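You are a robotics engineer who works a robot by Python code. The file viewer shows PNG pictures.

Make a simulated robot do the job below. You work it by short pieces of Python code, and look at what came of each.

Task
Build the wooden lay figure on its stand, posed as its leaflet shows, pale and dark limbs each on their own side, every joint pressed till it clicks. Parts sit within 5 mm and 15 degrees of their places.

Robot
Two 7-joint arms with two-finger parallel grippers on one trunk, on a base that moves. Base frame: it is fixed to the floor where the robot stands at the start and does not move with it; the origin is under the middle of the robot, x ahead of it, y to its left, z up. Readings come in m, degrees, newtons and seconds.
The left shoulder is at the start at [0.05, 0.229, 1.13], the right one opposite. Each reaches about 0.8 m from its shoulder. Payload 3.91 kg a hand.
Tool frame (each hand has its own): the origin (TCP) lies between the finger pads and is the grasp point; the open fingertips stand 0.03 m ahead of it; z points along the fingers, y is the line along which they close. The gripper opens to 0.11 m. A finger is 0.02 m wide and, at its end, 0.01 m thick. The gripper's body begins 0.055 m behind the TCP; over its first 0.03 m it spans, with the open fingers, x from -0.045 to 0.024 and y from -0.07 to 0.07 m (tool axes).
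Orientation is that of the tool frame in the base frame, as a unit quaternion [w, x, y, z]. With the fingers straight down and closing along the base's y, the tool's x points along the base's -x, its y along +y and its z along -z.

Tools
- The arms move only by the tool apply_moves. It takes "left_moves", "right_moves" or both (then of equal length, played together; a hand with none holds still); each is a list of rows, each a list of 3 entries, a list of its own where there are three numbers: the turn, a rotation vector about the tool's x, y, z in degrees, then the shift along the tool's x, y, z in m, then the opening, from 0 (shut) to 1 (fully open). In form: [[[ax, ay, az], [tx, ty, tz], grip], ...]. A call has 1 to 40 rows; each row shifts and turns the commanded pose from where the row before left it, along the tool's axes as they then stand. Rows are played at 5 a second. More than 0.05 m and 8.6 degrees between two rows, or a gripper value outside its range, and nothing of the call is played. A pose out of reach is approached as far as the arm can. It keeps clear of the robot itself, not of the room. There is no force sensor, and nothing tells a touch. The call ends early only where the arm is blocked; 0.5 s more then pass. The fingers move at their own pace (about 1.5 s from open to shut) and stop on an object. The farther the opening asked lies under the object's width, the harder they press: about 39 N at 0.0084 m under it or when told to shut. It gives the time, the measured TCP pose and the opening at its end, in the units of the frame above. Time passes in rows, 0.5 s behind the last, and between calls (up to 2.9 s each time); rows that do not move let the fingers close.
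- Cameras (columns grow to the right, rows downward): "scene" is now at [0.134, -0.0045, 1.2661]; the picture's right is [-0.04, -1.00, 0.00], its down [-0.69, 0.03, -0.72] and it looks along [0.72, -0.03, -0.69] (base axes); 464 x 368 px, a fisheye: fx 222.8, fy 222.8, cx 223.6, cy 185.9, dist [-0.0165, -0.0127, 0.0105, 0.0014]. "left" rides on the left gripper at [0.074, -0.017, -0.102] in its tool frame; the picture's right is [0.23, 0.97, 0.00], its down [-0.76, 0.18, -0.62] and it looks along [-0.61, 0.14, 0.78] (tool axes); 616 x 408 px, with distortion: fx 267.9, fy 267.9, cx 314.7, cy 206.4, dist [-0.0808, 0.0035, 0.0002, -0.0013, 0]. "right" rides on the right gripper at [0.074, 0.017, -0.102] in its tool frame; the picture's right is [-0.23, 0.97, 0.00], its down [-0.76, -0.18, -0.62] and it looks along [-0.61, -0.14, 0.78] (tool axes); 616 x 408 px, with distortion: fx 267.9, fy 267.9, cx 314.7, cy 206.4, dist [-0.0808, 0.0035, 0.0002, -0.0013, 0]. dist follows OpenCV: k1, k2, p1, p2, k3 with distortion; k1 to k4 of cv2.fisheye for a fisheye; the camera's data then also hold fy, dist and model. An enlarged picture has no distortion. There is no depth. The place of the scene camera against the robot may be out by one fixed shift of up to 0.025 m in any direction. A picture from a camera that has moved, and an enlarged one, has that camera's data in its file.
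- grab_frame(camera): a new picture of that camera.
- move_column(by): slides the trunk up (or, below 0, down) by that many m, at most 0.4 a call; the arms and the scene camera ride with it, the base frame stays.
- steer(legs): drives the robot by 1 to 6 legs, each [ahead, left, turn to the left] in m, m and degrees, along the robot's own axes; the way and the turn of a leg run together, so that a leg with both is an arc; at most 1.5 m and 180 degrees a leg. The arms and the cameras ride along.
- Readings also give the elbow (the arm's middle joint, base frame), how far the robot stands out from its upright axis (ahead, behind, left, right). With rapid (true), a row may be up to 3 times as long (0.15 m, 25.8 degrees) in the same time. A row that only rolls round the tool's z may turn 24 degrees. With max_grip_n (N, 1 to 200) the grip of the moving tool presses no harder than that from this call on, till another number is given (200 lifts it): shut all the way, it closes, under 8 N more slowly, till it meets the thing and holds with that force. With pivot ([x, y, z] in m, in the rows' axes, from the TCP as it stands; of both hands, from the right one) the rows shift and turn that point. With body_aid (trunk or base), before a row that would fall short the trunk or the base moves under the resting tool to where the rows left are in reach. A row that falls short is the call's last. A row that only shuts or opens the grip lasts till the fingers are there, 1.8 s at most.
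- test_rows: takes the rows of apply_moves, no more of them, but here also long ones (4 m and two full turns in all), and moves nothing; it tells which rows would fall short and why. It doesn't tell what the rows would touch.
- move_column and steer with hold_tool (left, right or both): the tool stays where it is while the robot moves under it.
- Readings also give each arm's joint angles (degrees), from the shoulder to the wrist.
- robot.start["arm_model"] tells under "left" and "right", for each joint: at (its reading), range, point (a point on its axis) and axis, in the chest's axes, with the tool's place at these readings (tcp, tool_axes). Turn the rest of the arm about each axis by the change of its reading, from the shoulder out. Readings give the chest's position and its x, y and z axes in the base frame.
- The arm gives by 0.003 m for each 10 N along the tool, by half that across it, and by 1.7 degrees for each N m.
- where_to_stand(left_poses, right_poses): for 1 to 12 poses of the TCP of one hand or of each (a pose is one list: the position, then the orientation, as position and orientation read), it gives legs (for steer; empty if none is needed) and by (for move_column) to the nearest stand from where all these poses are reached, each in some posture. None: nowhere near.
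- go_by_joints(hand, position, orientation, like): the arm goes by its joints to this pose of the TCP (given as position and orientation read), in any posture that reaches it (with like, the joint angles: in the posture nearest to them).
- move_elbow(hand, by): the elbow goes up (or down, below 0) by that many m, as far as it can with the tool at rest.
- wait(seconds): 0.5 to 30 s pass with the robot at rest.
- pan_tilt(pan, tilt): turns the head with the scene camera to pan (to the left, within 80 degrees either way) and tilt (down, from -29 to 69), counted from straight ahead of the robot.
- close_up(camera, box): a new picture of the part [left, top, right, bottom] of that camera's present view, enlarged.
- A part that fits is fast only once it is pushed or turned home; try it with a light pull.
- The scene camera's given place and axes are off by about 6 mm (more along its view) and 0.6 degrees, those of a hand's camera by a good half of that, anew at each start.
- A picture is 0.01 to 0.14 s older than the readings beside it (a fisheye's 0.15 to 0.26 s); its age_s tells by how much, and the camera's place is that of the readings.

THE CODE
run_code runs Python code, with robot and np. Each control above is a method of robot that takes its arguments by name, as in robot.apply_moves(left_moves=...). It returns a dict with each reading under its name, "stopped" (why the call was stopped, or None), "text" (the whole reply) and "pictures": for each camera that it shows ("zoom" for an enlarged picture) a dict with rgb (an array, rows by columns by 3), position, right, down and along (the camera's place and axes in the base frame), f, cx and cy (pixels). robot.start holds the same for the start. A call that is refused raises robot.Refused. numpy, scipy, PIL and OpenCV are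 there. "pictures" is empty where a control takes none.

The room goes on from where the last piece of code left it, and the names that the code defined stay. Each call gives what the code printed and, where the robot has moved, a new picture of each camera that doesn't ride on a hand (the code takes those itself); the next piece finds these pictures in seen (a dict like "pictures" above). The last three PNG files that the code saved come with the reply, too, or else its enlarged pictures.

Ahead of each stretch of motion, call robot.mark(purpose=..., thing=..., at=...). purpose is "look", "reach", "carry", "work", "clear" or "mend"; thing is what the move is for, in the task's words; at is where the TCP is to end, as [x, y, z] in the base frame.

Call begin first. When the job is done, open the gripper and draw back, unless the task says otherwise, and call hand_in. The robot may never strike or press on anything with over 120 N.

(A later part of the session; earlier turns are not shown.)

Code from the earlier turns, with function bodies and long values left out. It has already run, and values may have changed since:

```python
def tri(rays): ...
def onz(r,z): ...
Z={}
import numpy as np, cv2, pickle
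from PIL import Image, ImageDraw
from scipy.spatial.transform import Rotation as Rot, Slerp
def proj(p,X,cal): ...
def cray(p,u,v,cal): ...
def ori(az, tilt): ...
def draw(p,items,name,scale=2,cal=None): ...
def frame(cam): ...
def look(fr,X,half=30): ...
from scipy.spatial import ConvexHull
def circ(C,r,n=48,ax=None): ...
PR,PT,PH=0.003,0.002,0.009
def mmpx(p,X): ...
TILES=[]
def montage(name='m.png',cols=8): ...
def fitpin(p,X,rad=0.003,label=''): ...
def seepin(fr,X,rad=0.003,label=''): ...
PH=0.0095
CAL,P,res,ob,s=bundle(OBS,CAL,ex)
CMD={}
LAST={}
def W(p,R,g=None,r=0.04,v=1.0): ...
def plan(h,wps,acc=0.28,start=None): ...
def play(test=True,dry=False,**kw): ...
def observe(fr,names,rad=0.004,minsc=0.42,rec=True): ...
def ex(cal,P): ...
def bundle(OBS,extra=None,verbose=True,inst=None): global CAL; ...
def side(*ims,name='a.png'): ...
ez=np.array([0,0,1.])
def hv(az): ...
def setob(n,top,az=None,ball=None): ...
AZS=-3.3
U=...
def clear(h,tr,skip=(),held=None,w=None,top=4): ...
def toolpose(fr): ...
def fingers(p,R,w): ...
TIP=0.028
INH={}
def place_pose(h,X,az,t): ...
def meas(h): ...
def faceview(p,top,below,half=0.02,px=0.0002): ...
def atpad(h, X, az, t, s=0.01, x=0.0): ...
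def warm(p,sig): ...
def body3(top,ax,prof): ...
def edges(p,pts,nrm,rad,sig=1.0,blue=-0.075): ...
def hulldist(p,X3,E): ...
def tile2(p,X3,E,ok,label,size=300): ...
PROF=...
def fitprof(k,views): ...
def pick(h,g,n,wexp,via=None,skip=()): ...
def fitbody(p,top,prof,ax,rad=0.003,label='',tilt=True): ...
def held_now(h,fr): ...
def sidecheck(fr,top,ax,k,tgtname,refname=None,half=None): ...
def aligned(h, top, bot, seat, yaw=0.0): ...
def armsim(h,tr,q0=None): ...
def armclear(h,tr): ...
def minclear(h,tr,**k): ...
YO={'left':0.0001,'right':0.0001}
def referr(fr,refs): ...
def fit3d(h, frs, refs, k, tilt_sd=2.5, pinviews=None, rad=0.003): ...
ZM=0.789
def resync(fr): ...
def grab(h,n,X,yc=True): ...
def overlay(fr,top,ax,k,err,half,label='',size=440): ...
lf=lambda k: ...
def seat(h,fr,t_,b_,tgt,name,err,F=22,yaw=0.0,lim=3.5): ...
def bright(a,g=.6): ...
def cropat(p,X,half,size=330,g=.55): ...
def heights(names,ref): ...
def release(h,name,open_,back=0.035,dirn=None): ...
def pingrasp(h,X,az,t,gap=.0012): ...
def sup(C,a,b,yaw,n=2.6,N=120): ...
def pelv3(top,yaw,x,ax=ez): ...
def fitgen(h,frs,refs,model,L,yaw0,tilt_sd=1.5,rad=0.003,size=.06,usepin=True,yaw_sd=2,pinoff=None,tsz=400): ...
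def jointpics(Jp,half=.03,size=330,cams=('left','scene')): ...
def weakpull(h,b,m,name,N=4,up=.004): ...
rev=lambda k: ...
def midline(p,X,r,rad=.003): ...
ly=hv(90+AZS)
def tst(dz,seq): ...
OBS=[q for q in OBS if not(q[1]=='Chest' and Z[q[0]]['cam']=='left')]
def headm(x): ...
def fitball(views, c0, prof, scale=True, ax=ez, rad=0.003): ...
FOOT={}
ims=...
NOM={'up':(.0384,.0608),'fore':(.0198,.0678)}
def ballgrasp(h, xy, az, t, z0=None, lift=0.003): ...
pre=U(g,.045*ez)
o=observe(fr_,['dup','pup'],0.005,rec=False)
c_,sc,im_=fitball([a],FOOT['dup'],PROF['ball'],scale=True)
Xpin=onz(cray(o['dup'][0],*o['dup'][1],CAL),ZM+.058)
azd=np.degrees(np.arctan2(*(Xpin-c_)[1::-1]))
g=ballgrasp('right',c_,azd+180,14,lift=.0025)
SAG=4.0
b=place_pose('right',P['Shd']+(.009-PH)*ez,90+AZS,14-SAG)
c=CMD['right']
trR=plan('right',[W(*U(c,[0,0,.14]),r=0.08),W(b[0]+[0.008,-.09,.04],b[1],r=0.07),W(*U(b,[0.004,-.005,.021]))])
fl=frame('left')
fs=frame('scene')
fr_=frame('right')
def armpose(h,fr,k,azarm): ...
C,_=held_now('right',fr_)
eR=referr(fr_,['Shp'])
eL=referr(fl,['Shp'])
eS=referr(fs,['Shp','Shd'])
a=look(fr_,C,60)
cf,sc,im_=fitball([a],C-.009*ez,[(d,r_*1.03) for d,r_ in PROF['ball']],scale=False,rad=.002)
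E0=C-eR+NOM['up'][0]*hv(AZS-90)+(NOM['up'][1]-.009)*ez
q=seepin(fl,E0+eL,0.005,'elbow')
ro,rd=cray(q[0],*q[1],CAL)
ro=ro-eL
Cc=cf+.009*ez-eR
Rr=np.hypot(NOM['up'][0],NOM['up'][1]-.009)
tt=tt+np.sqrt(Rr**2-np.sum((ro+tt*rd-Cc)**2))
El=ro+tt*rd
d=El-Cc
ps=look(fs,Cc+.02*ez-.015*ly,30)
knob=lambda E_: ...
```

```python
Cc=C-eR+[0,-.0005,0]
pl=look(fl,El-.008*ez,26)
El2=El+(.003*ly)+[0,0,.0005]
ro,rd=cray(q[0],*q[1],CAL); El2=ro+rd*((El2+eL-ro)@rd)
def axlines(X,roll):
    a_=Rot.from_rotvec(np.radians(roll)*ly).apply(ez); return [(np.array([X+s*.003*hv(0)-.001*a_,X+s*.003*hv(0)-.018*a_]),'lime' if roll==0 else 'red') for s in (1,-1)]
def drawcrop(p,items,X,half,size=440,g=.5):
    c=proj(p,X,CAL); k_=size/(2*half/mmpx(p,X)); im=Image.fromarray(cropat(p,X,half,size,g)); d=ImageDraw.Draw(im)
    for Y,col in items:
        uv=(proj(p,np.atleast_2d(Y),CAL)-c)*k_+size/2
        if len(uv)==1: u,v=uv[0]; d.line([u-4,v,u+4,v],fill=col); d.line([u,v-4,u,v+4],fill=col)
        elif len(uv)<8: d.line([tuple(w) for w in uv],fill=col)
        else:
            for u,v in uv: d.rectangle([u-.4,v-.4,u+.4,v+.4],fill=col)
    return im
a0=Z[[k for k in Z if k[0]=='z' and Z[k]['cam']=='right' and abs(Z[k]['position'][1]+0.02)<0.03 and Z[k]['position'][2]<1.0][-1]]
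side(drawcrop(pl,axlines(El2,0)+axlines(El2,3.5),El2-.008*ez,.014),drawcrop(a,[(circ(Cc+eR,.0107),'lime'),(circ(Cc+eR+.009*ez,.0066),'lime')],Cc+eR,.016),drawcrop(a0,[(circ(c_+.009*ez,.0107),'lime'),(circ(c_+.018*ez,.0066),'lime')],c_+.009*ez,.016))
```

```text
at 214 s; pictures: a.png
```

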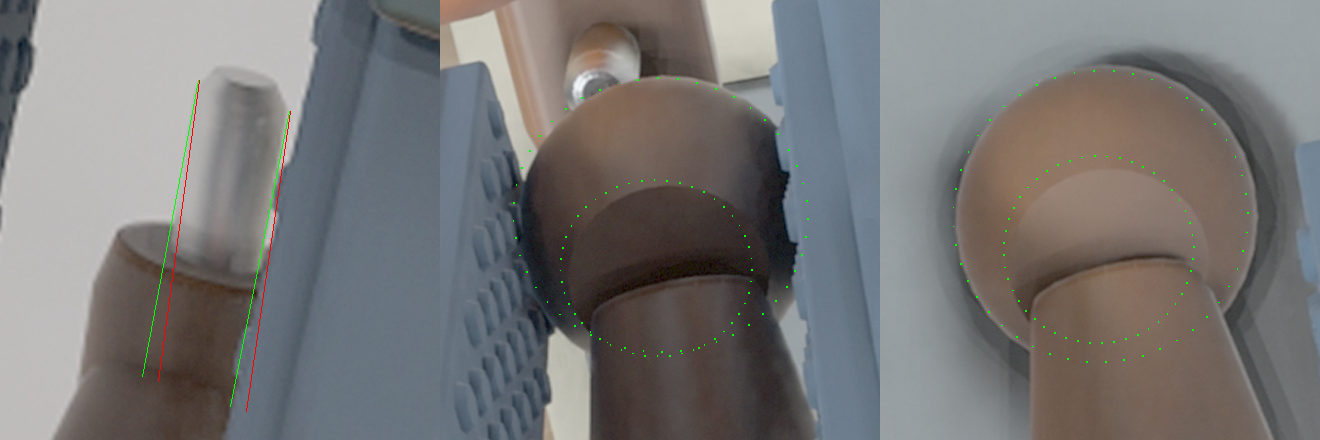

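```python
av=ez+np.radians(2.0)*hv(AZS)-np.radians(.5)*ly; av/=np.linalg.norm(av)
b_=Cc+[.0003,0,0]-.009*av; t_=b_+.06*av; print((b_-P['Shd'])*1000)
b,m=seat('right',fr_,t_,b_,P['Shd'],'dark upper arm',eR,F=17,yaw=-0.7)
P['Eld']=P['Shd']-NOM['up'][0]*ly+(NOM['up'][1]-PH)*ez
def chk(n,cams=('left',),refs=('Shp',)):
    for c_ in cams:
        fr=frame(c_); o=observe(fr,[n]+list(refs),0.004,rec=False)
    TILES.clear()
chk('Eld'); i1=jointpics(P['Shd']+.015*ez-.015*ly,.04,cams=['scene'],size=440)
weakpull('right',b,m,'dark upper arm',up=.003); chk('Eld'); i2=jointpics(P['Shd']+.015*ez-.015*ly,.04,cams=['scene'],size=440)
side(i1[0],i2[0])
```

```text
[ 4.9045 -3.9211 12.7629]
 resync [1.  1.4 0.5]
 lean 2.1 deg shift [ -4.9   3.9 -22.3]
  clear: chest-finger 4.4 @4; head-finger 13.6 @1; head-finger2 13.8 @1
right t=215.2 pos [0.5073 0.1537 1.1145] lag mm [ 0.2 -0.6  0.4] rot [ 0.03 -0.55  0.28] w 0.0192 q [ 107   20 -100  102  -77   72   -6] chest z 1.2525
 lowered, off seat mm [-0.5 -0.4  0.7]
right t=216.1 pos [0.5067 0.154  1.1115] lag mm [-0.5 -0.7  2.9] rot [-0.13 -0.55  0.28] w 0.0192 q [ 107   20 -101  102  -77   72   -6] chest z 1.2523
 pressed, off seat mm [-0.1  0.3 -1.2] force ~13 N
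left {'Eld': ([-0.1, 1.4], 0.71), 'Shp': ([-0.3, -0.0], 0.78)}
right t=216.8 pos [0.5067 0.1541 1.1114] lag mm [-0.4 -0.2 -1. ] rot [-0.04 -0.31  0.3 ] w 0.02 q [ 107   20 -100  102  -77   72   -6] chest z 1.2527
right t=217.4 pos [0.5068 0.154  1.1117] lag mm [-0.3 -0.3 -3.7] rot [-0.02  0.03  0.16] w 0.02 q [ 107   20 -100  102  -76   73   -6] chest z 1.2527
left {'Eld': ([0.1, 1.0], 0.73), 'Shp': ([-0.3, 0.3], 0.78)}
at 217 s; pictures: scene, a.png
```

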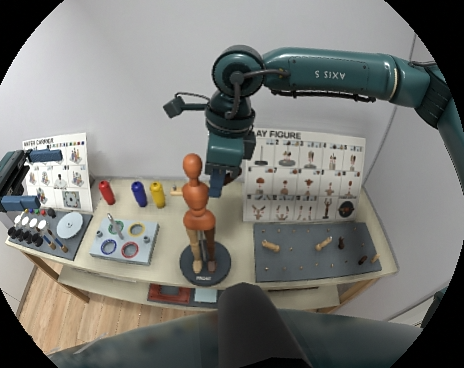

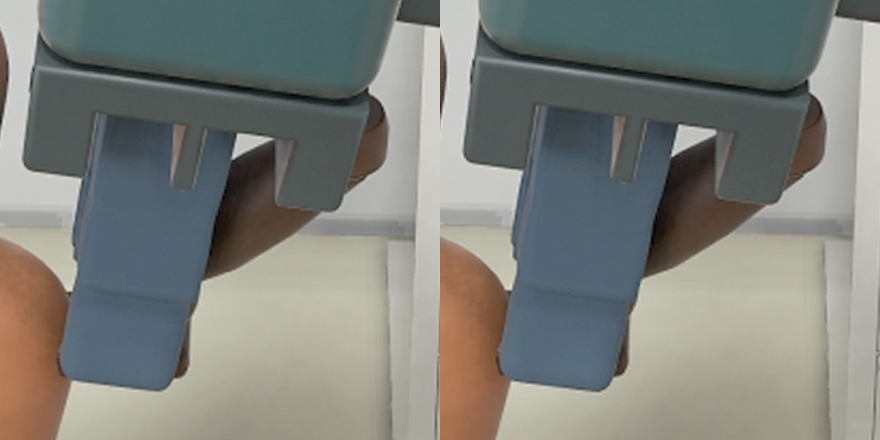

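```python
release('right','dark upper arm',0.29,back=0.062)
setob('dup',P['Eld'],ball=P['Shd']+(.009-PH)*ez)
fr_=frame('right'); observe(fr_,['Eld','Shp'],0.004,rec=False); TILES.clear()
i3=jointpics(P['Shd']+.0*ez,.025,cams=['scene'],size=400)
for t in (-6,-10,-14):
    q_=ballgrasp('right',P['Shp'],90+AZS,t,z0=P['Shp'][2]-PH,lift=.0025); print(t); clear('right',[(q_[0]+k*ez,q_[1],.28) for k in (0,.02)])
g=ballgrasp('right',FOOT['pup'],87.9,-14,lift=.0025); pre=U(g,.045*ez); c=CMD['right']
trR=plan('right',[W(*U(c,[0.003,-.07,.012]),r=0.05),W(pre[0]+[-.004,-.02,.13],ori(88,-6),r=0.07,g=0.30),W(*pre)])
clear('right',trR,top=6); armclear('right',trR); clear('right',[(g[0],g[1],.30)],skip=['pup']); print(g[1].T@(FOOT['pup']+.009*ez-g[0]))
play(right=trR,dry=True); side(i3[0])
```

```text
right t=219.7 pos [0.5042 0.1426 1.1767] lag mm [-0.2 -1.5  0.2] rot [-0.04 -0.46  0.12] w 0.032 q [113  22 -97 102 -70  78  -8] chest z 1.2552
right {'Eld': ([-1.2, -1.5], 0.76), 'Shp': ([-0.3, -0.2], 0.76)}
-6
  clear: chest-finger 7.8 @0; head-body 10.4 @0; head-finger 15.5 @1; head-finger2 16.2 @1
-10
  clear: chest-finger 7.6 @0; head-body 14.1 @0; head-finger 15.9 @1; head-finger2 17.3 @1
-14
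  clear: chest-finger 7.6 @0; head-finger 16.0 @1; head-body 18.0 @0; head-finger2 18.5 @1
  clear: dup-finger 16.4 @1; pup-finger 22.1 @12; head-finger 26.9 @0; dup-wrist 32.6 @10; dup-cam 35.1 @6; pup-finger2 36.6 @12
  arm clear: dup 49 mm @9 end q [  85   23 -122   89 -100   69  -18] elbow [ 0.4304 -0.1886  1.2191]
  clear: mat-finger 2.5 @0; mat-finger2 31.6 @0; peg_pknee-finger 44.7 @0; peg_pknee-finger2 44.8 @0
[0.0022 0.0001 0.0232]
13 rows: every row is in reach
at 220 s; pictures: scene, a.png
```

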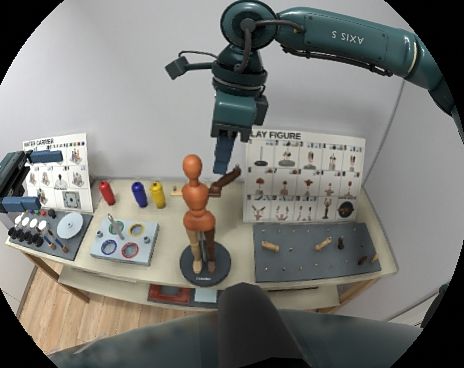

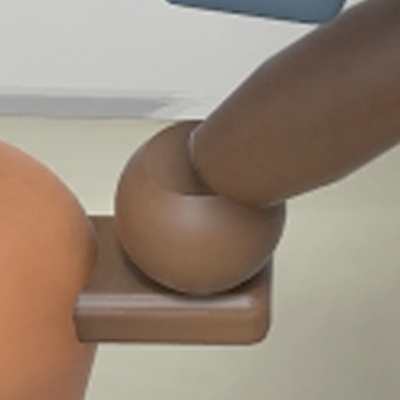

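```python
TU=-12
g=ballgrasp('right',FOOT['pup'],87.9,TU,lift=.0025); pre=U(g,.045*ez); c=CMD['right']
trR=plan('right',[W(*U(c,[0.01,-.075,.02]),r=0.05),W(c[0]+[.03,-.19,-.05],ori(88,4),r=0.07,g=0.30),W(pre[0]+[-.002,-.025,.08],ori(88,-6),r=0.05),W(*pre)])
clear('right',trR,top=6); armclear('right',trR)
robot.mark(purpose='reach',thing='pale upper arm',at=g[0].tolist())
r=play(right=trR)
fl=frame('left'); fs=frame('scene'); fr_=frame('right')
o=observe(fr_,['pup'],0.005,rec=False); os_=observe(fs,['pup'],0.004,rec=False); observe(fs,['Eld','Shp'],0.004); observe(fl,['Eld','Shp'],0.004); montage()
a=look(fr_,FOOT['pup']+.009*ez,50)
PROF['ballU']=[(d,r_*1.02) for d,r_ in PROF['ball']]
c_,sc,im_=fitball([a],FOOT['pup'],PROF['ballU'],scale=False); print(c_,sc)
side(fr_['rgb'],drawcrop(a,[(circ(c_+.009*ez,.0108),'lime'),(circ(c_+.018*ez,.0066),'lime')],c_+.009*ez,.016))
```

```text
clear: dup-finger 16.1 @1; pup-finger 21.9 @13; head-finger 27.1 @0; pup-finger2 37.1 @13; dup-finger2 39.6 @0; dup-wrist 43.4 @11
  arm clear: dup 60 mm @11 end q [  84   25 -120   89 -101   69  -19] elbow [ 0.4259 -0.1983  1.2139]
right t=222.9 pos [ 0.5414 -0.013   0.8668] lag mm [ 1.3 -0.5  0.8] rot [-0.03 -0.51  0.36] w 0.0329 q [  83   26 -119   89 -102   69  -19] chest z 1.2566
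right {'pup': ([0.2, 1.6], 0.62)}
scene {'pup': ([1.3, 0.4], 0.64)}
scene {'Eld': ([-2.5, -0.3], 0.59), 'Shp': ([-0.2, -0.0], 0.66)}
left {'Eld': ([-0.7, 0.7], 0.77), 'Shp': ([-0.7, 0.3], 0.8)}
[ 0.5382 -0.0175  0.789 ] 1.0007801524262627
at 223 s; pictures: scene, m.png, a.png
```

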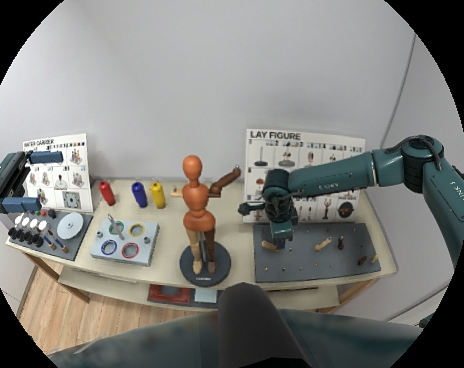

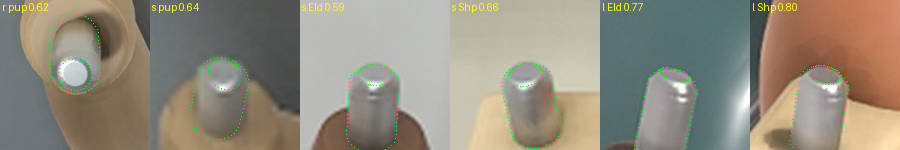

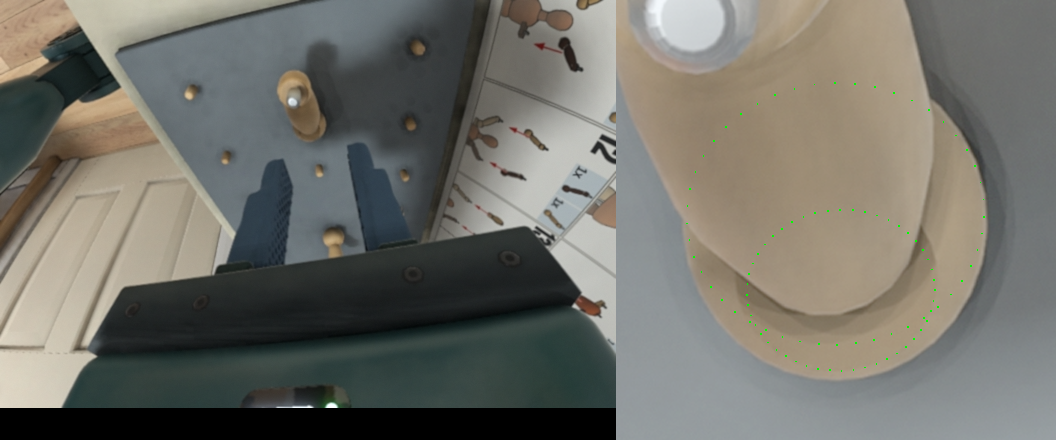

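```python
res=bundle(OBS,ex,inst=(0.0005,0.1),verbose=False)
for n in ('Eld','Shd','Shp'): print(n,P[n])
d=P['Eld']-P['Shd']; NOM['up']=(np.hypot(*d[:2]),d[2]+PH); print(NOM['up'],'heading',np.degrees(np.arctan2(d[1],d[0])))
setob('dup',P['Eld'],ball=P['Shd']+(.009-PH)*ez)
c_,sc,im_=fitball([a],c_,PROF['ballU'],scale=False)
Xpin=tri([cray(o['pup'][0],*o['pup'][1],CAL),cray(os_['pup'][0],*os_['pup'][1],CAL)]); print(Xpin,c_)
Xpin=onz(cray(o['pup'][0],*o['pup'][1],CAL),ZM+.0575); azp=np.degrees(np.arctan2(*(Xpin-c_)[1::-1])); out=np.hypot(*(Xpin-c_)[:2]); SAG=np.degrees((out-NOM['up'][0])/.05); print('heading',azp,'out',out,'sag',SAG)
setob('pup',Xpin,ball=c_+.009*ez)
resync(fr_)
g=ballgrasp('right',c_,azp,TU-1,lift=.0025)
pick('right',g,'pup',.022)
grab('right','pup',c_+.009*ez)
b=place_pose('right',P['Shp']+(.009-PH)*ez,90+AZS,TU-1+SAG); c=CMD['right']
trR=plan('right',[W(*U(c,[0.002,-.005,.06]),r=0.03),W((0.565,-0.01,1.12),b[1],r=0.1),W((0.575,0.12,1.2),b[1],r=0.06),W(b[0]+[0.05,.015,.06],b[1],r=0.04),W(*U(b,[0.003,.004,.021]),v=.7)])
print([minclear('right',[t],held=INH['right']['held'],w=.021) for t in trR]); armclear('right',trR)
play(right=trR,dry=True); side(im_[0])
```

```text
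Eld [0.5058 0.1196 1.1437]
Shd [0.5084 0.1555 1.0917]
Shp [0.5133 0.2332 1.0918]
(np.float64(0.035972016036101555), np.float64(0.061515112302231216)) heading -94.06159809452515
(array([0.5412, 0.0257, 0.8472]), [0.00013267518750151915, 0.00013267518750151238]) [ 0.5381 -0.0172  0.789 ]
heading 85.94856493657673 out 0.042467743054508865 sag 7.443554860476738
 resync right [1.  0.  1.9]
  clear: mat-finger 2.5 @4; mat-finger2 31.7 @4; peg_pknee-finger 44.1 @4; peg_pknee-finger2 44.4 @4
right t=225.0 pos [ 0.5383 -0.0142  0.8213] lag mm [ 0.1 -0.2  0.3] rot [-0.32 -0.   -0.35] w 0.0195 q [  78   22 -120   82 -104   67  -18] chest z 1.2566
 in hand [ 2.1  0.1 23.3]
['mat-finger 8.3 @0', 'mat-finger 25.8 @0', 'dup-wrist 44.6 @0', 'dup-wrist 33.6 @0', 'dup-wrist 45.6 @0', 'dup-wrist 55.9 @0', 'dup-cam 61.1 @0', 'dup-cam 72.5 @0', 'dup-held 73.4 @0', 'dup-finger 67.1 @0', 'dup-finger 47.6 @0', 'dup-finger 47.9 @0', 'head-finger 26.7 @0', 'head-finger 18.7 @0', 'head-finger 23.8 @0', 'head-finger 18.5 @0', 'chest-held 15.8 @0', 'chest-held 11.2 @0']
  arm clear: dup 50 mm @3 end q [107  -5 -99  74 -72  90  -9] elbow [ 0.4338 -0.0325  1.3445]
18 rows: every row is in reach
at 225 s; pictures: scene, a.png
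```

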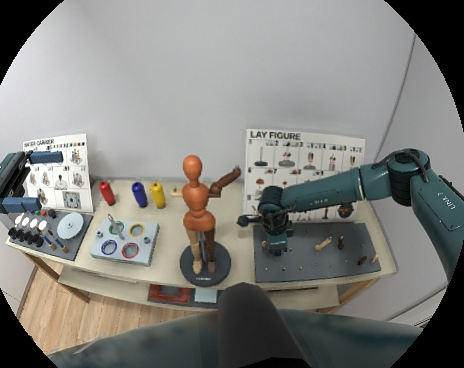

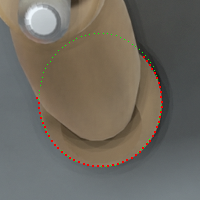

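```python
trR=plan('right',[W(*U(c,[0.004,-.008,.06]),r=0.03),W((0.575,-0.015,1.13),b[1],r=0.1),W((0.59,0.14,1.21),b[1],r=0.06),W(b[0]+[0.06,.03,.065],b[1],r=0.04,v=.8),W(*U(b,[0.003,.004,.021]),v=.6)])
print([minclear('right',[t],held=INH['right']['held'],w=.021) for t in trR]); armclear('right',trR)
robot.mark(purpose='carry',thing='pale upper arm',at=b[0].tolist())
r=play(right=trR)
fl=frame('left'); fs=frame('scene'); fr_=frame('right')
C,_=held_now('right',fr_); eL=referr(fl,['Shp']); eS=referr(fs,['Shp','Eld']); eR=referr(fr_,['Shp']); print('errs',eR*1000,eL*1000,eS*1000,'ball vs tgt',(C-P['Shp'])*1000)
E0=C+NOM['up'][0]*ly+(NOM['up'][1]-.009)*ez; qs={}
for fr in (fr_,fs,fl):
    q=seepin(fr,E0,0.005,'elbow')
    if q: qs[fr['cam']]=q; print(fr['cam'],q[3]*1000,q[2])
montage()
side(fr_['rgb'],*jointpics(P['Shp']+.03*ez+.012*ly,.05,400))
```

```text
['mat-finger 8.8 @0', 'mat-finger 27.8 @0', 'dup-wrist 43.7 @0', 'dup-wrist 38.9 @0', 'dup-wrist 51.8 @0', 'dup-wrist 62.8 @0', 'dup-cam 71.8 @0', 'dup-body 84.3 @0', 'dup-body 80.9 @0', 'dup-finger 69.8 @0', 'dup-finger 59.7 @0', 'head-finger 60.3 @0', 'head-finger 43.4 @0', 'head-finger 35.3 @0', 'head-finger 38.8 @0', 'head-finger 35.6 @0', 'head-finger 23.1 @0', 'chest-held 16.0 @0', 'chest-held 11.2 @0']
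  arm clear: dup 53 mm @3 end q [107  -5 -99  74 -71  90  -9] elbow [ 0.4336 -0.0324  1.345 ]
right t=229.2 pos [0.5171 0.2386 1.1342] lag mm [ 0.9  1.3 -1.5] rot [-0.52  0.1   0.05] w 0.0194 q [107  -6 -99  74 -72  91 -10] chest z 1.2569
errs [0. 0. 0.] [ 0.3403  0.3935 -0.5301] [-0.6978 -0.1955 -0.7826] ball vs tgt [ 3.8507  4.8796 18.307 ]
right [-0.5072  1.156 ] 0.7359762923692971
scene [-1.7353  0.4649] 0.45885768270384136
left [ 0.3217 -1.5126] 0.8402061081712799
at 229 s; pictures: scene, m.png, a.png
```

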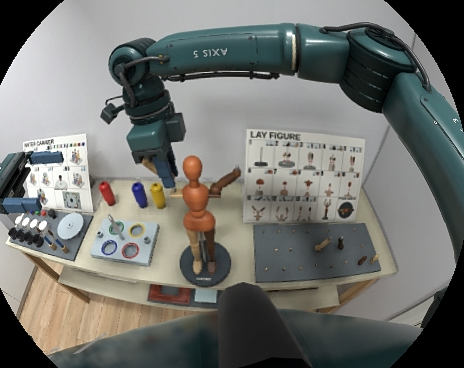

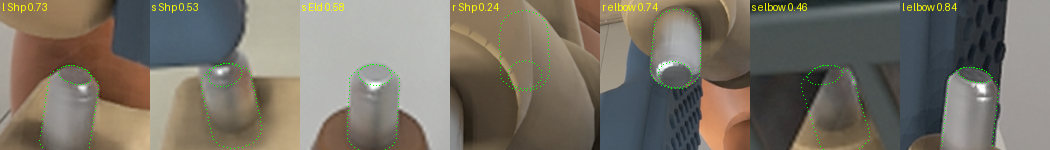

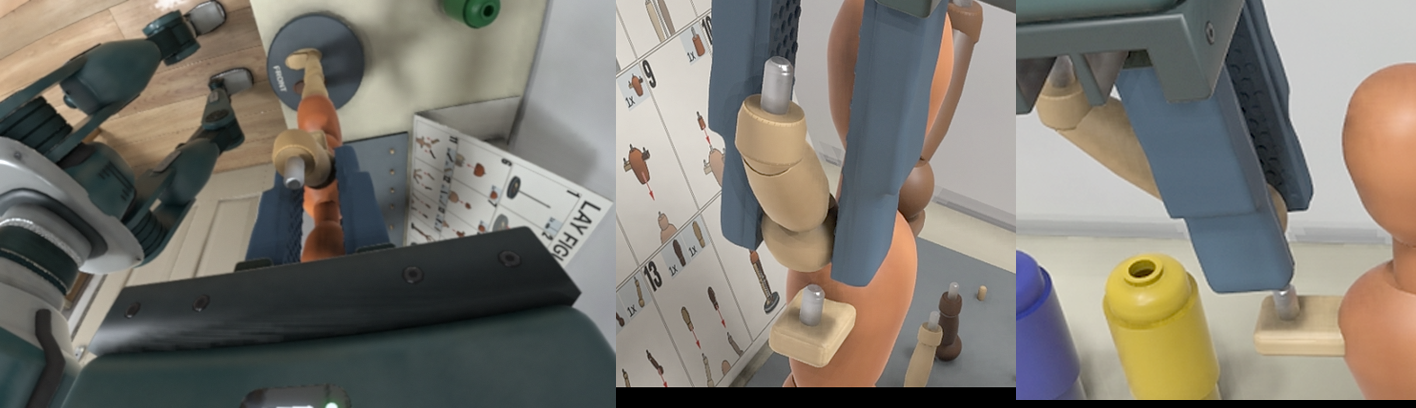

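```python
eS=referr(fs,['Eld']); TILES.clear(); print(eS*1000)
def hullpts(p,X3,n=60):
    uv=proj(p,X3,CAL); return X3[ConvexHull(uv).vertices]
def dense(X3,n=70):
    q=np.vstack([X3,X3[:1]]); d=np.r_[0,np.cumsum(np.linalg.norm(np.diff(q,axis=0),axis=1))]; s=np.linspace(0,d[-1],n,endpoint=False)
    return np.stack([np.interp(s,d,q[:,k]) for k in range(3)],1)
def armitems(p,C,E_,e,prof,kr=.0075,ax=ez):
    return [(dense(hullpts(p,body3(C+.009*ax+e,ax,prof))),'lime'),(dense(hullpts(p,np.vstack([circ(E_+e,PT,30,ax),circ(E_+e-.001*ax,PR,30,ax),circ(E_+e-PH*ax,PR,30,ax)])),40),'lime'),(circ(E_+e-PH*ax,kr-.0007,30,ax),'red')]
pl=look(fl,(C+E0)/2-.008*ez,60); ps=look(fs,(C+E0)/2-.008*ez,34)
def show(C,E0,prof,ax=ez,tg=None):
    side(drawcrop(pl,armitems(pl,C,E0,eL,prof,ax=ax)+[(tg+eL,'red')],C-.005*ez,.02,340,.7),drawcrop(pl,armitems(pl,C,E0,eL,prof,ax=ax),E0-.008*ez,.014,340,.7),drawcrop(ps,armitems(ps,C,E0,eS,prof,ax=ax)+[(tg+eS,'red')],C-.005*ez,.02,340,.7),drawcrop(ps,armitems(ps,C,E0,eS,prof,ax=ax),E0-.008*ez,.014,340,.7))
show(C,E0,PROF['ballU'],tg=P['Shp'])
print(tri([(cray(qs['right'][0],*qs['right'][1],CAL)),(cray(qs['left'][0],*qs['left'][1],CAL)[0]-eL,cray(qs['left'][0],*qs['left'][1],CAL)[1])])[0]-E0)
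```

```text
[-0.0245  0.0199 -0.0337]
[-0.0005  0.0002  0.0022]
at 229 s; pictures: a.png
```

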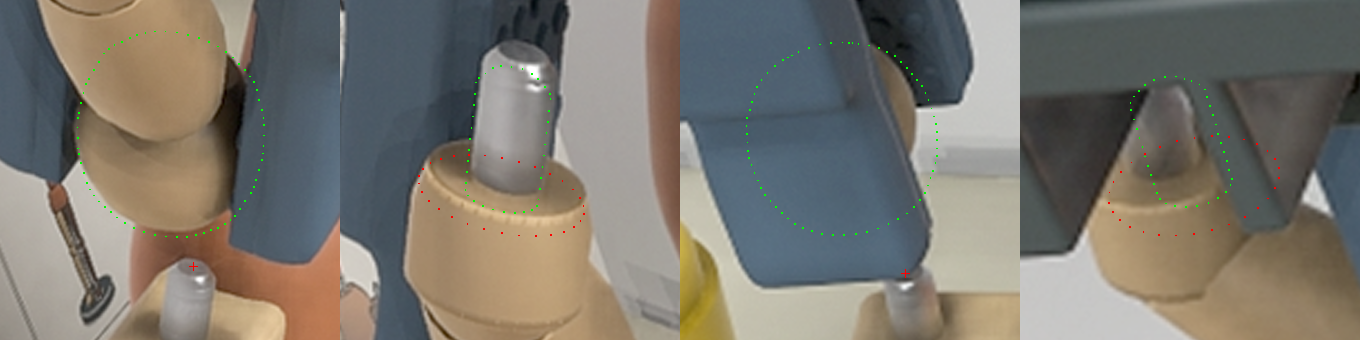

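```python
Cc=C+[0,.0022,.0018]; av=ez-np.radians(1.0)*ly-np.radians(.4)*hv(AZS); av/=np.linalg.norm(av)
b_=Cc-.009*av; t_=b_+.06*av; print((b_-P['Shp'])*1000)
b,m=seat('right',fr_,t_,b_,P['Shp'],'pale upper arm',np.array([0,-.001,0]),F=17)
P['Elp']=P['Shp']+NOM['up'][0]*ly+(NOM['up'][1]-PH)*ez
Jp=P['Shp']-PH*ez
chk('Elp',refs=()); i1=jointpics(Jp+.006*ez,.02,cams=['left'],size=400)
weakpull('right',b,m,'pale upper arm',N=3,up=.0025); chk('Elp',refs=()); i2=jointpics(Jp+.006*ez,.02,cams=['left'],size=400)
side(i1[0],i2[0])
```

```text
[ 3.9224  7.2327 11.1086]
 resync [ 0.9  2.  -1.9]
 lean 1.1 deg shift [ -3.9  -7.2 -20.6]
  clear: chest-finger 3.9 @4; head-body 11.2 @4; head-finger 12.4 @1
right t=230.6 pos [0.5139 0.2316 1.1128] lag mm [ 0.5 -1.1 -1. ] rot [ 0.43 -0.08 -0.06] w 0.0194 q [ 105   -5 -100   76  -73   89   -8] chest z 1.2567
 lowered, off seat mm [ 0. -1. -0.]
right t=231.5 pos [0.5128 0.2323 1.1119] lag mm [-0.6 -0.1  3.7] rot [ 0.35 -0.15  0.03] w 0.0194 q [ 105   -5 -100   76  -73   89   -8] chest z 1.2564
 pressed, off seat mm [-0.4 -0.4 -1.2] force ~13 N
left {'Elp': ([0.1, 0.9], 0.86)}
right t=232.2 pos [0.5138 0.2307 1.1098] lag mm [ 0.4 -2.  -2.3] rot [ 0.35 -0.15  0.03] w 0.0201 q [ 105   -5 -101   76  -73   89   -8] chest z 1.2572
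right t=232.9 pos [0.5147 0.2308 1.1127] lag mm [ 1.3 -1.9 -1.9] rot [ 0.18 -0.14  0.11] w 0.0204 q [ 105   -5 -100   77  -73   89   -8] chest z 1.2573
left {'Elp': ([0.4, -0.8], 0.85)}
at 233 s; pictures: scene, a.png
```

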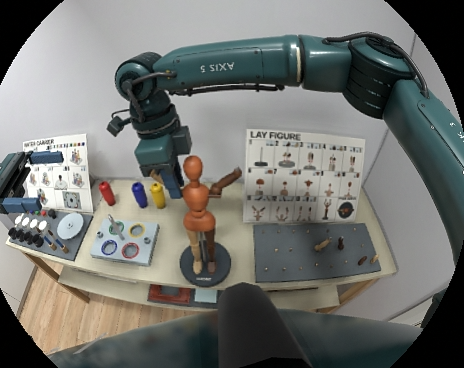

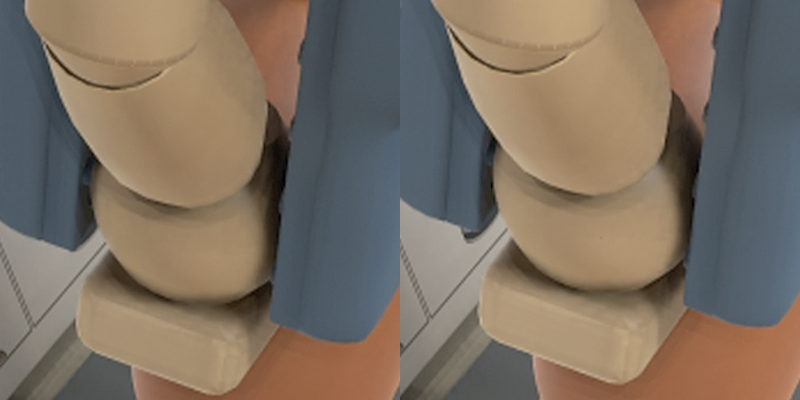

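```python
release('right','pale upper arm',0.29,back=0.05)
setob('pup',P['Elp'],ball=P['Shp']+(.009-PH)*ez)
fr_=frame('right'); fl=frame('left'); observe(fr_,['Elp'],0.004); observe(fl,['Elp'],0.004)
i3=jointpics(Jp+.006*ez,.02,cams=['left'],size=400)
fs=frame('scene'); observe(fs,['pfore','dfore'],0.005,rec=False)
for n in ('pfore','dfore'): setob(n,P[n],ball=FOOT[n]+.009*ez)
for t in (0,5,10):
    q_=ballgrasp('right',P['Elp'],90+AZS,t,z0=P['Elp'][2]-PH,lift=.0025); print(t); clear('right',[(q_[0]+k*ez,q_[1],.27) for k in (0,.02)])
TF=8
g=ballgrasp('right',FOOT['pfore'],85.2,TF,lift=.0025); pre=U(g,.04*ez); c=CMD['right']
trR=plan('right',[W(c[0]+[0.03,.004,.05],c[1],r=0.03),W((0.585,0.14,1.225),ori(86,0),r=0.06),W((0.565,-0.08,1.13),ori(85,6),r=0.1,g=0.28),W(*U(pre,[0,.008,.08]),r=0.04),W(*pre)])
clear('right',trR,top=6); armclear('right',trR); clear('right',[(g[0],g[1],.28)],skip=['pfore']); clear('right',[(g[0],g[1],.28)],top=3)
robot.mark(purpose='reach',thing='pale forearm',at=g[0].tolist())
r=play(right=trR)
fl=frame('left'); fs=frame('scene'); fr_=frame('right')
o=observe(fr_,['pfore'],0.006,rec=False); observe(fs,['Eld','Elp'],0.004); observe(fl,['Eld','Elp'],0.004); montage()
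a=look(fr_,FOOT['pfore']+.009*ez,50)
c_,sc,im_=fitball([a],FOOT['pfore'],PROF['ball'],scale=True); print(c_,sc)
side(i3[0],fr_['rgb'],im_[0].resize((400,400)))
```

```text
right t=235.0 pos [0.5155 0.2367 1.164 ] lag mm [ 1.3 -2.  -0.2] rot [ 0.18 -0.14  0.11] w 0.0322 q [109  -6 -97  72 -70  94 -10] chest z 1.2573
right {'Elp': ([-0.3, -0.9], 0.72)}
left {'Elp': ([-0.2, 0.0], 0.73)}
scene {'pfore': ([2.5, 0.1], 0.63), 'dfore': ([-0.2, 0.1], 0.61)}
0
  clear: pup-finger 8.0 @0; pup-finger2 26.9 @0; head-finger 48.7 @0; head-finger2 52.3 @0
5
  clear: pup-finger 8.4 @0; pup-finger2 27.6 @0; head-finger 49.1 @0; head-finger2 51.1 @0
10
  clear: pup-finger 8.6 @0; pup-finger2 28.1 @0; head-finger 48.9 @0; head-finger2 49.8 @0
  clear: pfore-finger 8.3 @18; pfore-finger2 16.0 @18; head-finger 16.2 @0; pup-finger 19.1 @0; head-finger2 28.9 @0; pup-finger2 34.4 @0
  arm clear: pfore 140 mm @18 end q [  76   57 -111   93  -94   53  -48] elbow [ 0.3186 -0.3302  1.2073]
  clear: mat-finger 2.5 @0; dfore-body 15.4 @0; mat-finger2 32.2 @0; dfore-slide 42.0 @0
  clear: mat-finger 2.5 @0; pfore-finger 4.5 @0; pfore-finger2 6.6 @0
right t=239.3 pos [ 0.5272 -0.152   0.8577] lag mm [ 0.7  0.3 -2.9] rot [-0.13  0.09  0.09] w 0.031 q [  75   57 -109   93  -94   54  -49] chest z 1.2582
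right {'pfore': ([-1.2, 2.4], 0.61)}
scene {'Eld': ([-0.1, 0.0], 0.6), 'Elp': ([-0.2, 0.1], 0.69)}
left {'Eld': ([-0.4, 0.1], 0.87), 'Elp': ([-0.2, 0.2], 0.71)}
[ 0.5249 -0.153   0.789 ] 1.0375254982484783
at 239 s; pictures: scene, m.png, a.png
```

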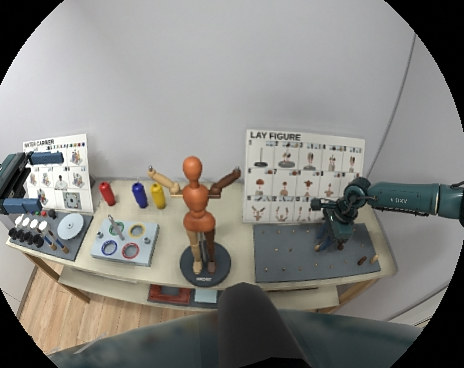

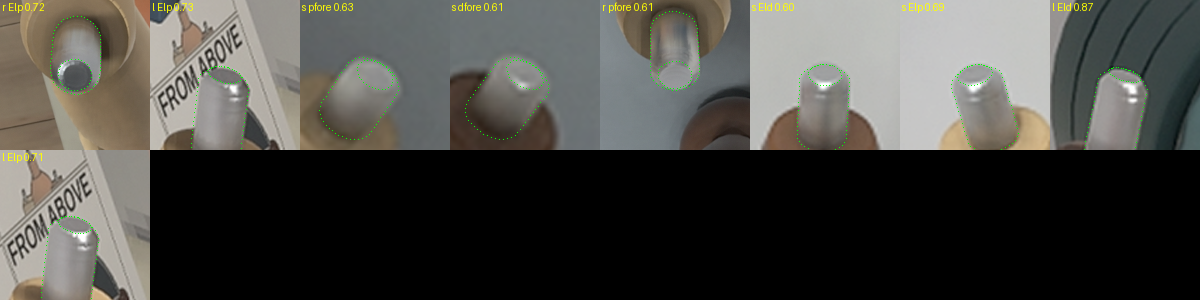

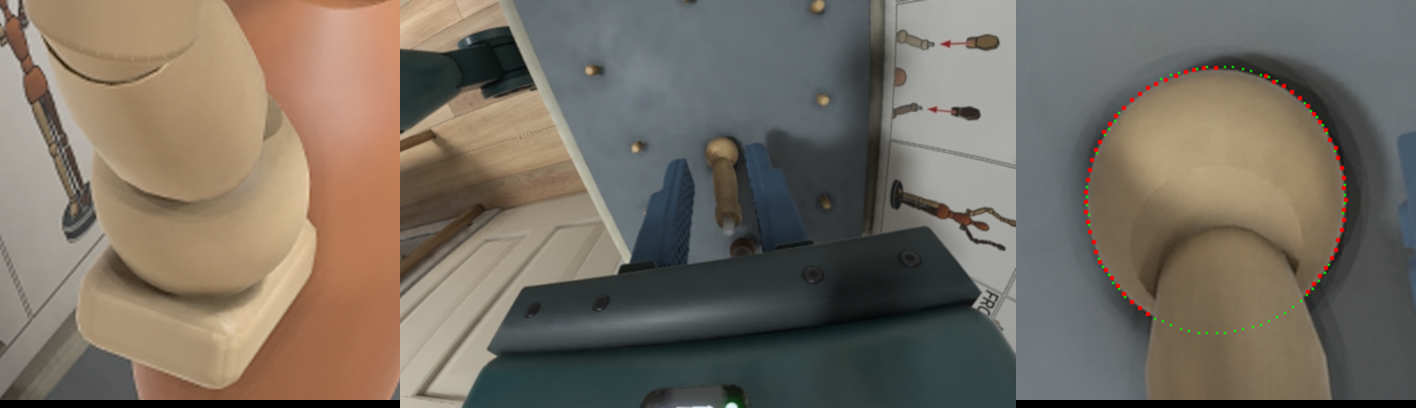

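```python
NOM['fore']=(.018,.0682)
Xpin=onz(cray(o['pfore'][0],*o['pfore'][1],CAL),ZM+.067); azp=np.degrees(np.arctan2(*(Xpin-c_)[1::-1])); out=np.hypot(*(Xpin-c_)[:2]); SAG=np.degrees((out-NOM['fore'][0])/.059); print('heading',azp,'out',out,'sag',SAG)
setob('pfore',Xpin,ball=c_+.009*ez); resync(fr_)
g=ballgrasp('right',c_,azp+180,TF,lift=.0025)
pick('right',g,'pfore',.022)
grab('right','pfore',c_+.009*ez)
res=bundle(OBS,ex,inst=(0.0005,0.1),verbose=False); print(P['Elp'],P['Eld'])
b=place_pose('right',P['Elp']+(.009-PH)*ez,90+AZS,TF-SAG); c=CMD['right']
trR=plan('right',[W(*U(c,[0.0,0,.06]),r=0.03),W((0.565,-0.07,1.13),b[1],r=0.1),W((0.585,0.15,1.235),b[1],r=0.06),W(b[0]+[0.045,.008,.05],b[1],r=0.04,v=.8),W(*U(b,[0.004,.002,.021]),v=.6)])
print([minclear('right',[t],held=INH['right']['held'],w=.021) for t in trR]); armclear('right',trR)
play(right=trR,dry=True)
```

```text
heading -94.78009335627605 out 0.021916357860122544 sag 3.803233499117089
 resync right [-2.2 -0.3 -2.1]
  clear: mat-finger 2.5 @3; dfore-body 13.9 @3; mat-finger2 32.2 @3; dfore-slide 39.2 @3
right t=240.8 pos [ 0.5267 -0.1565  0.821 ] lag mm [ 2.  -1.6  0.4] rot [ 0.27 -0.34  0.13] w 0.0198 q [  71   55 -109   89  -95   50  -51] chest z 1.2511
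 in hand [-1.4  0.1 23.1]
[0.5153 0.2694 1.1437] [0.5059 0.1197 1.1436]
['mat-finger 8.5 @0', 'mat-finger 26.7 @0', 'dfore-held 44.4 @0', 'dfore-held 69.7 @0', 'dfore-held 105.6 @0', 'leaflet-body 141.7 @0', 'dup-cam 136.6 @0', 'dup-cam 137.6 @0', 'dup-cam 136.0 @0', 'dup-finger 129.5 @0', 'dup-finger 96.8 @0', 'dup-finger 71.8 @0', 'dup-finger 65.7 @0', 'head-finger 69.1 @0', 'head-finger 58.2 @0', 'head-finger 51.2 @0', 'head-finger 53.0 @0', 'pup-finger 48.2 @0', 'pup-finger 28.9 @0', 'pup-held 14.6 @0', 'pup-held 10.0 @0']
  arm clear: dfore 109 mm @0 end q [109  -6 -91  71 -70  90 -10] elbow [ 0.4313 -0.0294  1.3509]
21 rows: every row is in reach
at 241 s; pictures: scene
```

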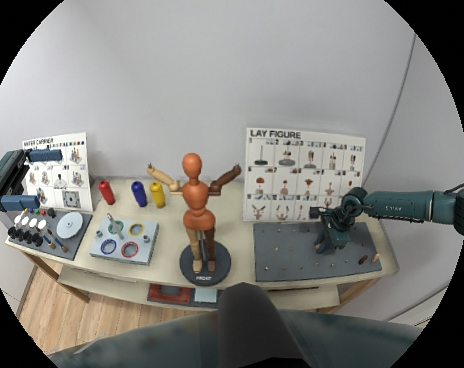

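```python
robot.mark(purpose='carry',thing='pale forearm',at=b[0].tolist())
r=play(right=trR,test=False)
fl=frame('left'); fs=frame('scene'); fr_=frame('right')
C,_=held_now('right',fr_); eL=referr(fl,['Elp']); eS=referr(fs,['Eld']); eR=referr(fr_,['Elp']); print('errs',eR*1000,eL*1000,eS*1000,'ball vs tgt',(C-P['Elp'])*1000)
E0=C-NOM['fore'][0]*ly+(NOM['fore'][1]-.009)*ez; qs={}
for fr in (fr_,fs,fl):
    q=seepin(fr,E0,0.005,'wrist')
    if q: qs[fr['cam']]=q; print(fr['cam'],q[3]*1000,q[2])
montage()
PROF['ballF']=[(d,r_*1.035) for d,r_ in PROF['ball']]
pl=look(fl,(C+E0)/2-.008*ez,70); ps=look(fs,(C+E0)/2-.008*ez,38); pr=look(fr_,C,70)
show(C,E0,PROF['ballF'],tg=P['Elp'])
side(drawcrop(pr,armitems(pr,C,E0,np.zeros(3),PROF['ballF'])+[(P['Elp'],'red')],C,.022,440,.7),*jointpics(P['Elp']+.035*ez,.055,440),name='b.png')
```

```text
right t=245.3 pos [0.5184 0.2699 1.1889] lag mm [-0.8 -1.1  1.5] rot [ 0.33 -0.38  0.04] w 0.0192 q [110  -5 -91  71 -70  89 -10] chest z 1.2505
errs [0. 0. 0.] [ 0.1299  0.0533 -0.0409] [ 0.0609 -0.021   0.0817] ball vs tgt [ 3.7821 -0.358  23.7774]
right [-4.9352 -0.9392] 0.07698219326047319
scene [-3.3136 -3.2163] 0.8437937511085519
at 245 s; pictures: scene, m.png, a.png, b.png
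```

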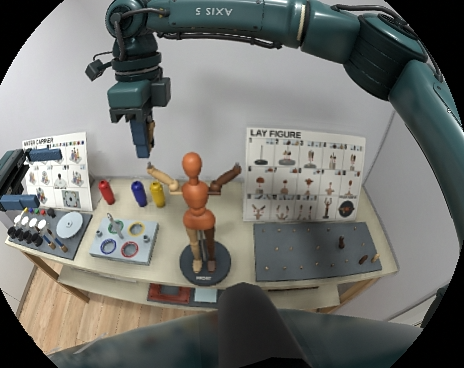

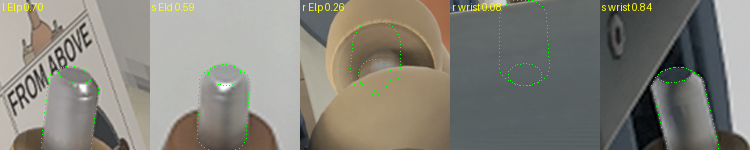

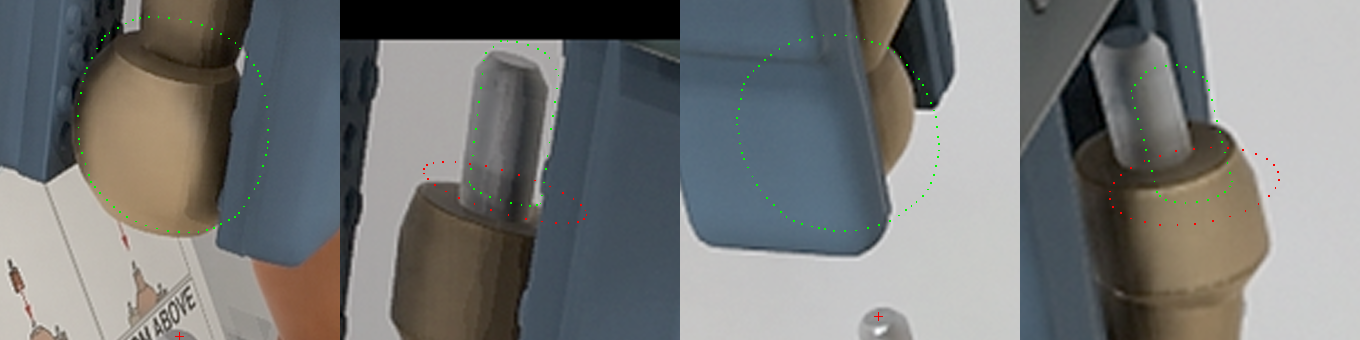

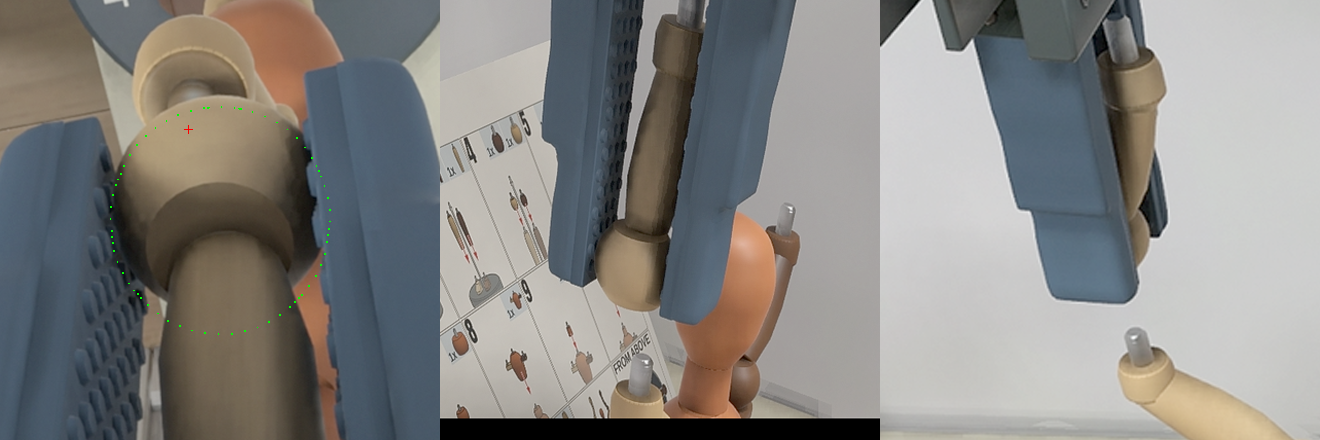

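```python
rr_=robot.grab_frame(camera='scene'); print({k:v for k,v in rr_.items() if k not in('pictures',)}, rr_['pictures']['scene']['age_s'])
fl=frame('left'); fs=frame('scene'); fr_=frame('right')
C,_=held_now('right',fr_); print('ball vs tgt',(C-P['Elp'])*1000)
E0=C-NOM['fore'][0]*ly+(NOM['fore'][1]-.009)*ez
q=seepin(fs,E0,0.005,'wrist'); print(q[3]*1000); q=seepin(fs,P['Elp'],0.003,'Elp'); print(q[3]*1000); TILES.clear()
pl=look(fl,(C+E0)/2-.008*ez,70); ps=look(fs,(C+E0)/2-.008*ez,38)
pR,RR=toolpose(fr_); it=fingers(pR,RR,.0205)
side(drawcrop(ps,it+armitems(ps,C,E0,eS,PROF['ballF']),C+.02*ez,.05,600,.7),drawcrop(pl,it+armitems(pl,C,E0,eL,PROF['ballF']),C+.02*ez,.05,600,.7))
```

```text
{'stopped': None, 'text': 'taken', 'taken': ''} 0.181
ball vs tgt [ 3.7821 -0.358  23.7774]
[-3.3136 -3.2163]
[ 0.0523 -0.088 ]
at 245 s; pictures: a.png
```

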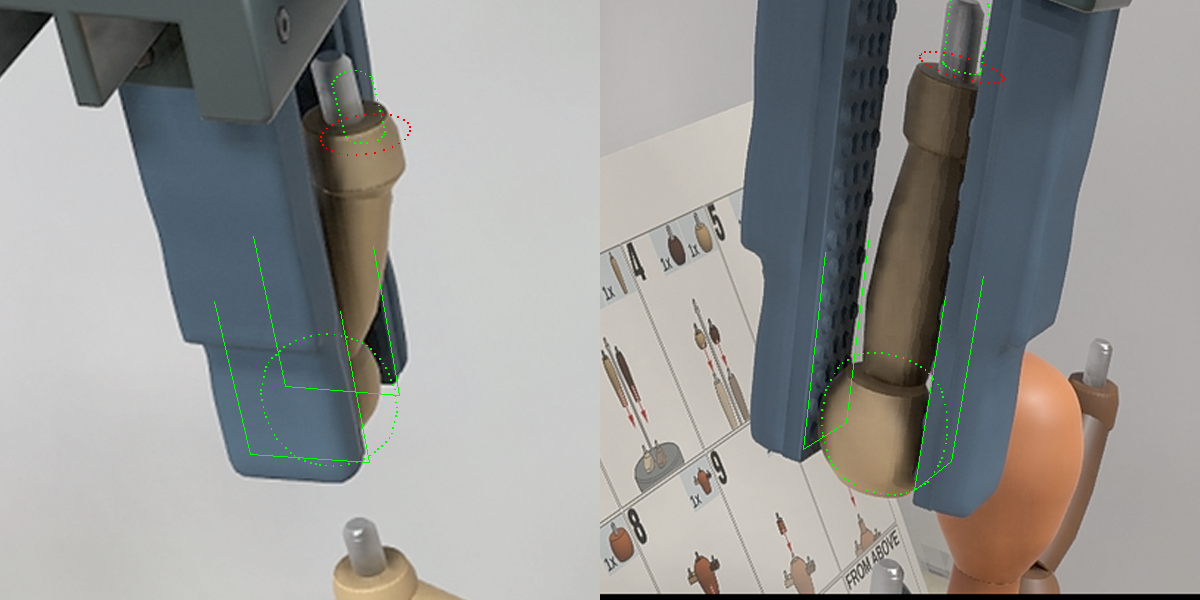

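```python
import inspect
r=robot.wait(seconds=0.5); LAST.update(r)
fr_,fl,fs=frame('right'),frame('left'),frame('scene')
print(np.round(toolpose(fr_)[0],4),np.round(CMD['right'][0],4),LAST['right_position'])
TILES.clear()
eL=referr(fl,['Elp','Shp']); eS=referr(fs,['Elp','Shp','Eld']); print(eL*1000,eS*1000)
C,ax_=held_now('right',fr_); print('C',C,(C-P['Elp'])*1000,ax_)
pl=look(fl,C+.02*ez,70); ps=look(fs,C+.02*ez,40)
E0=C+.0592*ez-.018*ly
show(C,E0,PROF['ballF'],tg=P['Elp'])
```

```text
[0.5192 0.2686 1.191 ] [0.5192 0.271  1.1874] [0.5186, 0.27, 1.1891]
[ 0.1568  0.0526 -0.0256] [ 0.0542 -0.0667  0.054 ]
C [0.5193 0.2691 1.1678] [ 4.0022 -0.2596 24.1063] [0.0018 0.0582 0.9983]
at 246 s; pictures: scene, a.png
```

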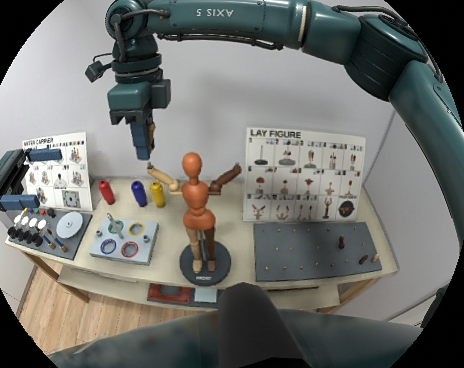

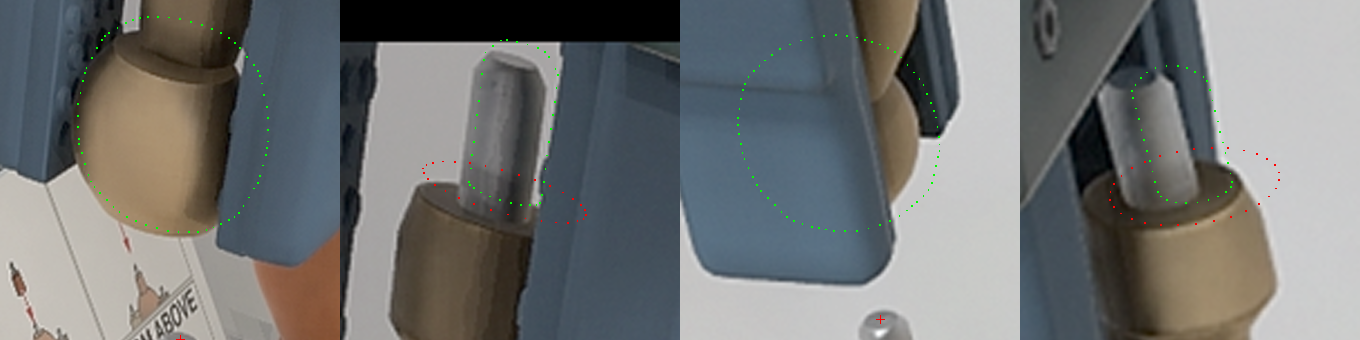

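```python
TILES.clear()
Eg=E0+np.array([.0008,.003,-.0006])
a=seepin(fl,Eg+eL,0.002,'L'); b=seepin(fs,Eg+eS,0.002,'S')
print(a and (a[2],a[3]*1000), b and (b[2],b[3]*1000))
rl=cray(a[0],*a[1],CAL); rs=cray(b[0],*b[1],CAL)
print(rl,rs)
Et=tri([(rl[0]-eL,rl[1]),(rs[0]-eS,rs[1])]); print(Et)
Et=np.array(Et[0] if isinstance(Et,tuple) else Et)
print('E-E0',(Et-E0)*1000)
Cg=C+np.array([.0003,.0027,-.0006])
ft,sc,ims=fitball([pl,ps],Cg-.009*ez,PROF['ballF'],scale=False,rad=.0012)
print('ball-C',(ft+.009*ez-C)*1000)
show(Cg,Et,PROF['ballF'],tg=P['Elp'])
side(*ims,name='b.png')
```

```text
None (np.float64(0.8285175644332711), array([-0.235 , -0.1696]))
Traceback (most recent call last):
  File "code128", line 6, in <module>
    rl=cray(a[0],*a[1],CAL); rs=cray(b[0],*b[1],CAL)
            ~^^^
TypeError: 'NoneType' object is not subscriptable
at 246 s; pictures: 1235_zoom.png
```

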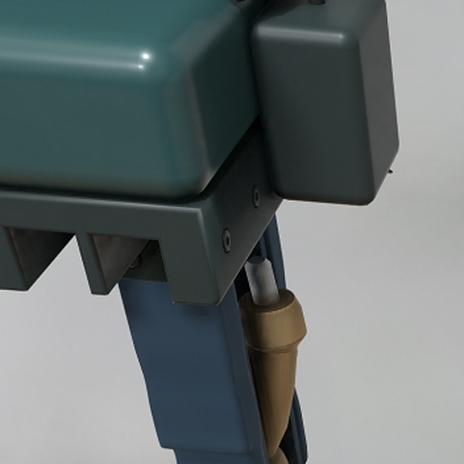

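```python
c,sc,d=fitpin(pl,Eg+eL,.002,'L'); print(sc,d*1000)
rl=cray(pl,*c,CAL); rs=cray(b[0],*b[1],CAL)
print(rl,rs)
Et=tri([(rl[0]-eL,rl[1]),(rs[0]-eS,rs[1])]); print(Et)
Et=np.array(Et[0] if isinstance(Et,tuple) else Et)
print('E-E0',(Et-E0)*1000)
Cg=C+np.array([.0003,.0027,-.0006])
ft,sc,ims=fitball([pl,ps],Cg-.009*ez,PROF['ballF'],scale=False,rad=.0012)
print('ball-C',(ft+.009*ez-C)*1000)
show(Cg,Et,PROF['ballF'],tg=P['Elp'])
side(*ims,name='b.png')
```

```text
0.8304838734393366 [ 0.7167 -0.0184]
(array([0.4446, 0.5476, 1.2813]), array([ 0.2404, -0.9542, -0.1778])) (array([0.219 , 0.1556, 1.3666]), array([ 0.8686,  0.2856, -0.4049]))
(array([0.5184, 0.2541, 1.2268]), [0.00014139878106840087, 0.00014139878106862302])
E-E0 [ 0.1428  2.9999 -0.2673]
ball-C [ 0.1011  1.7824 -0.6   ]
at 246 s; pictures: a.png, b.png
```

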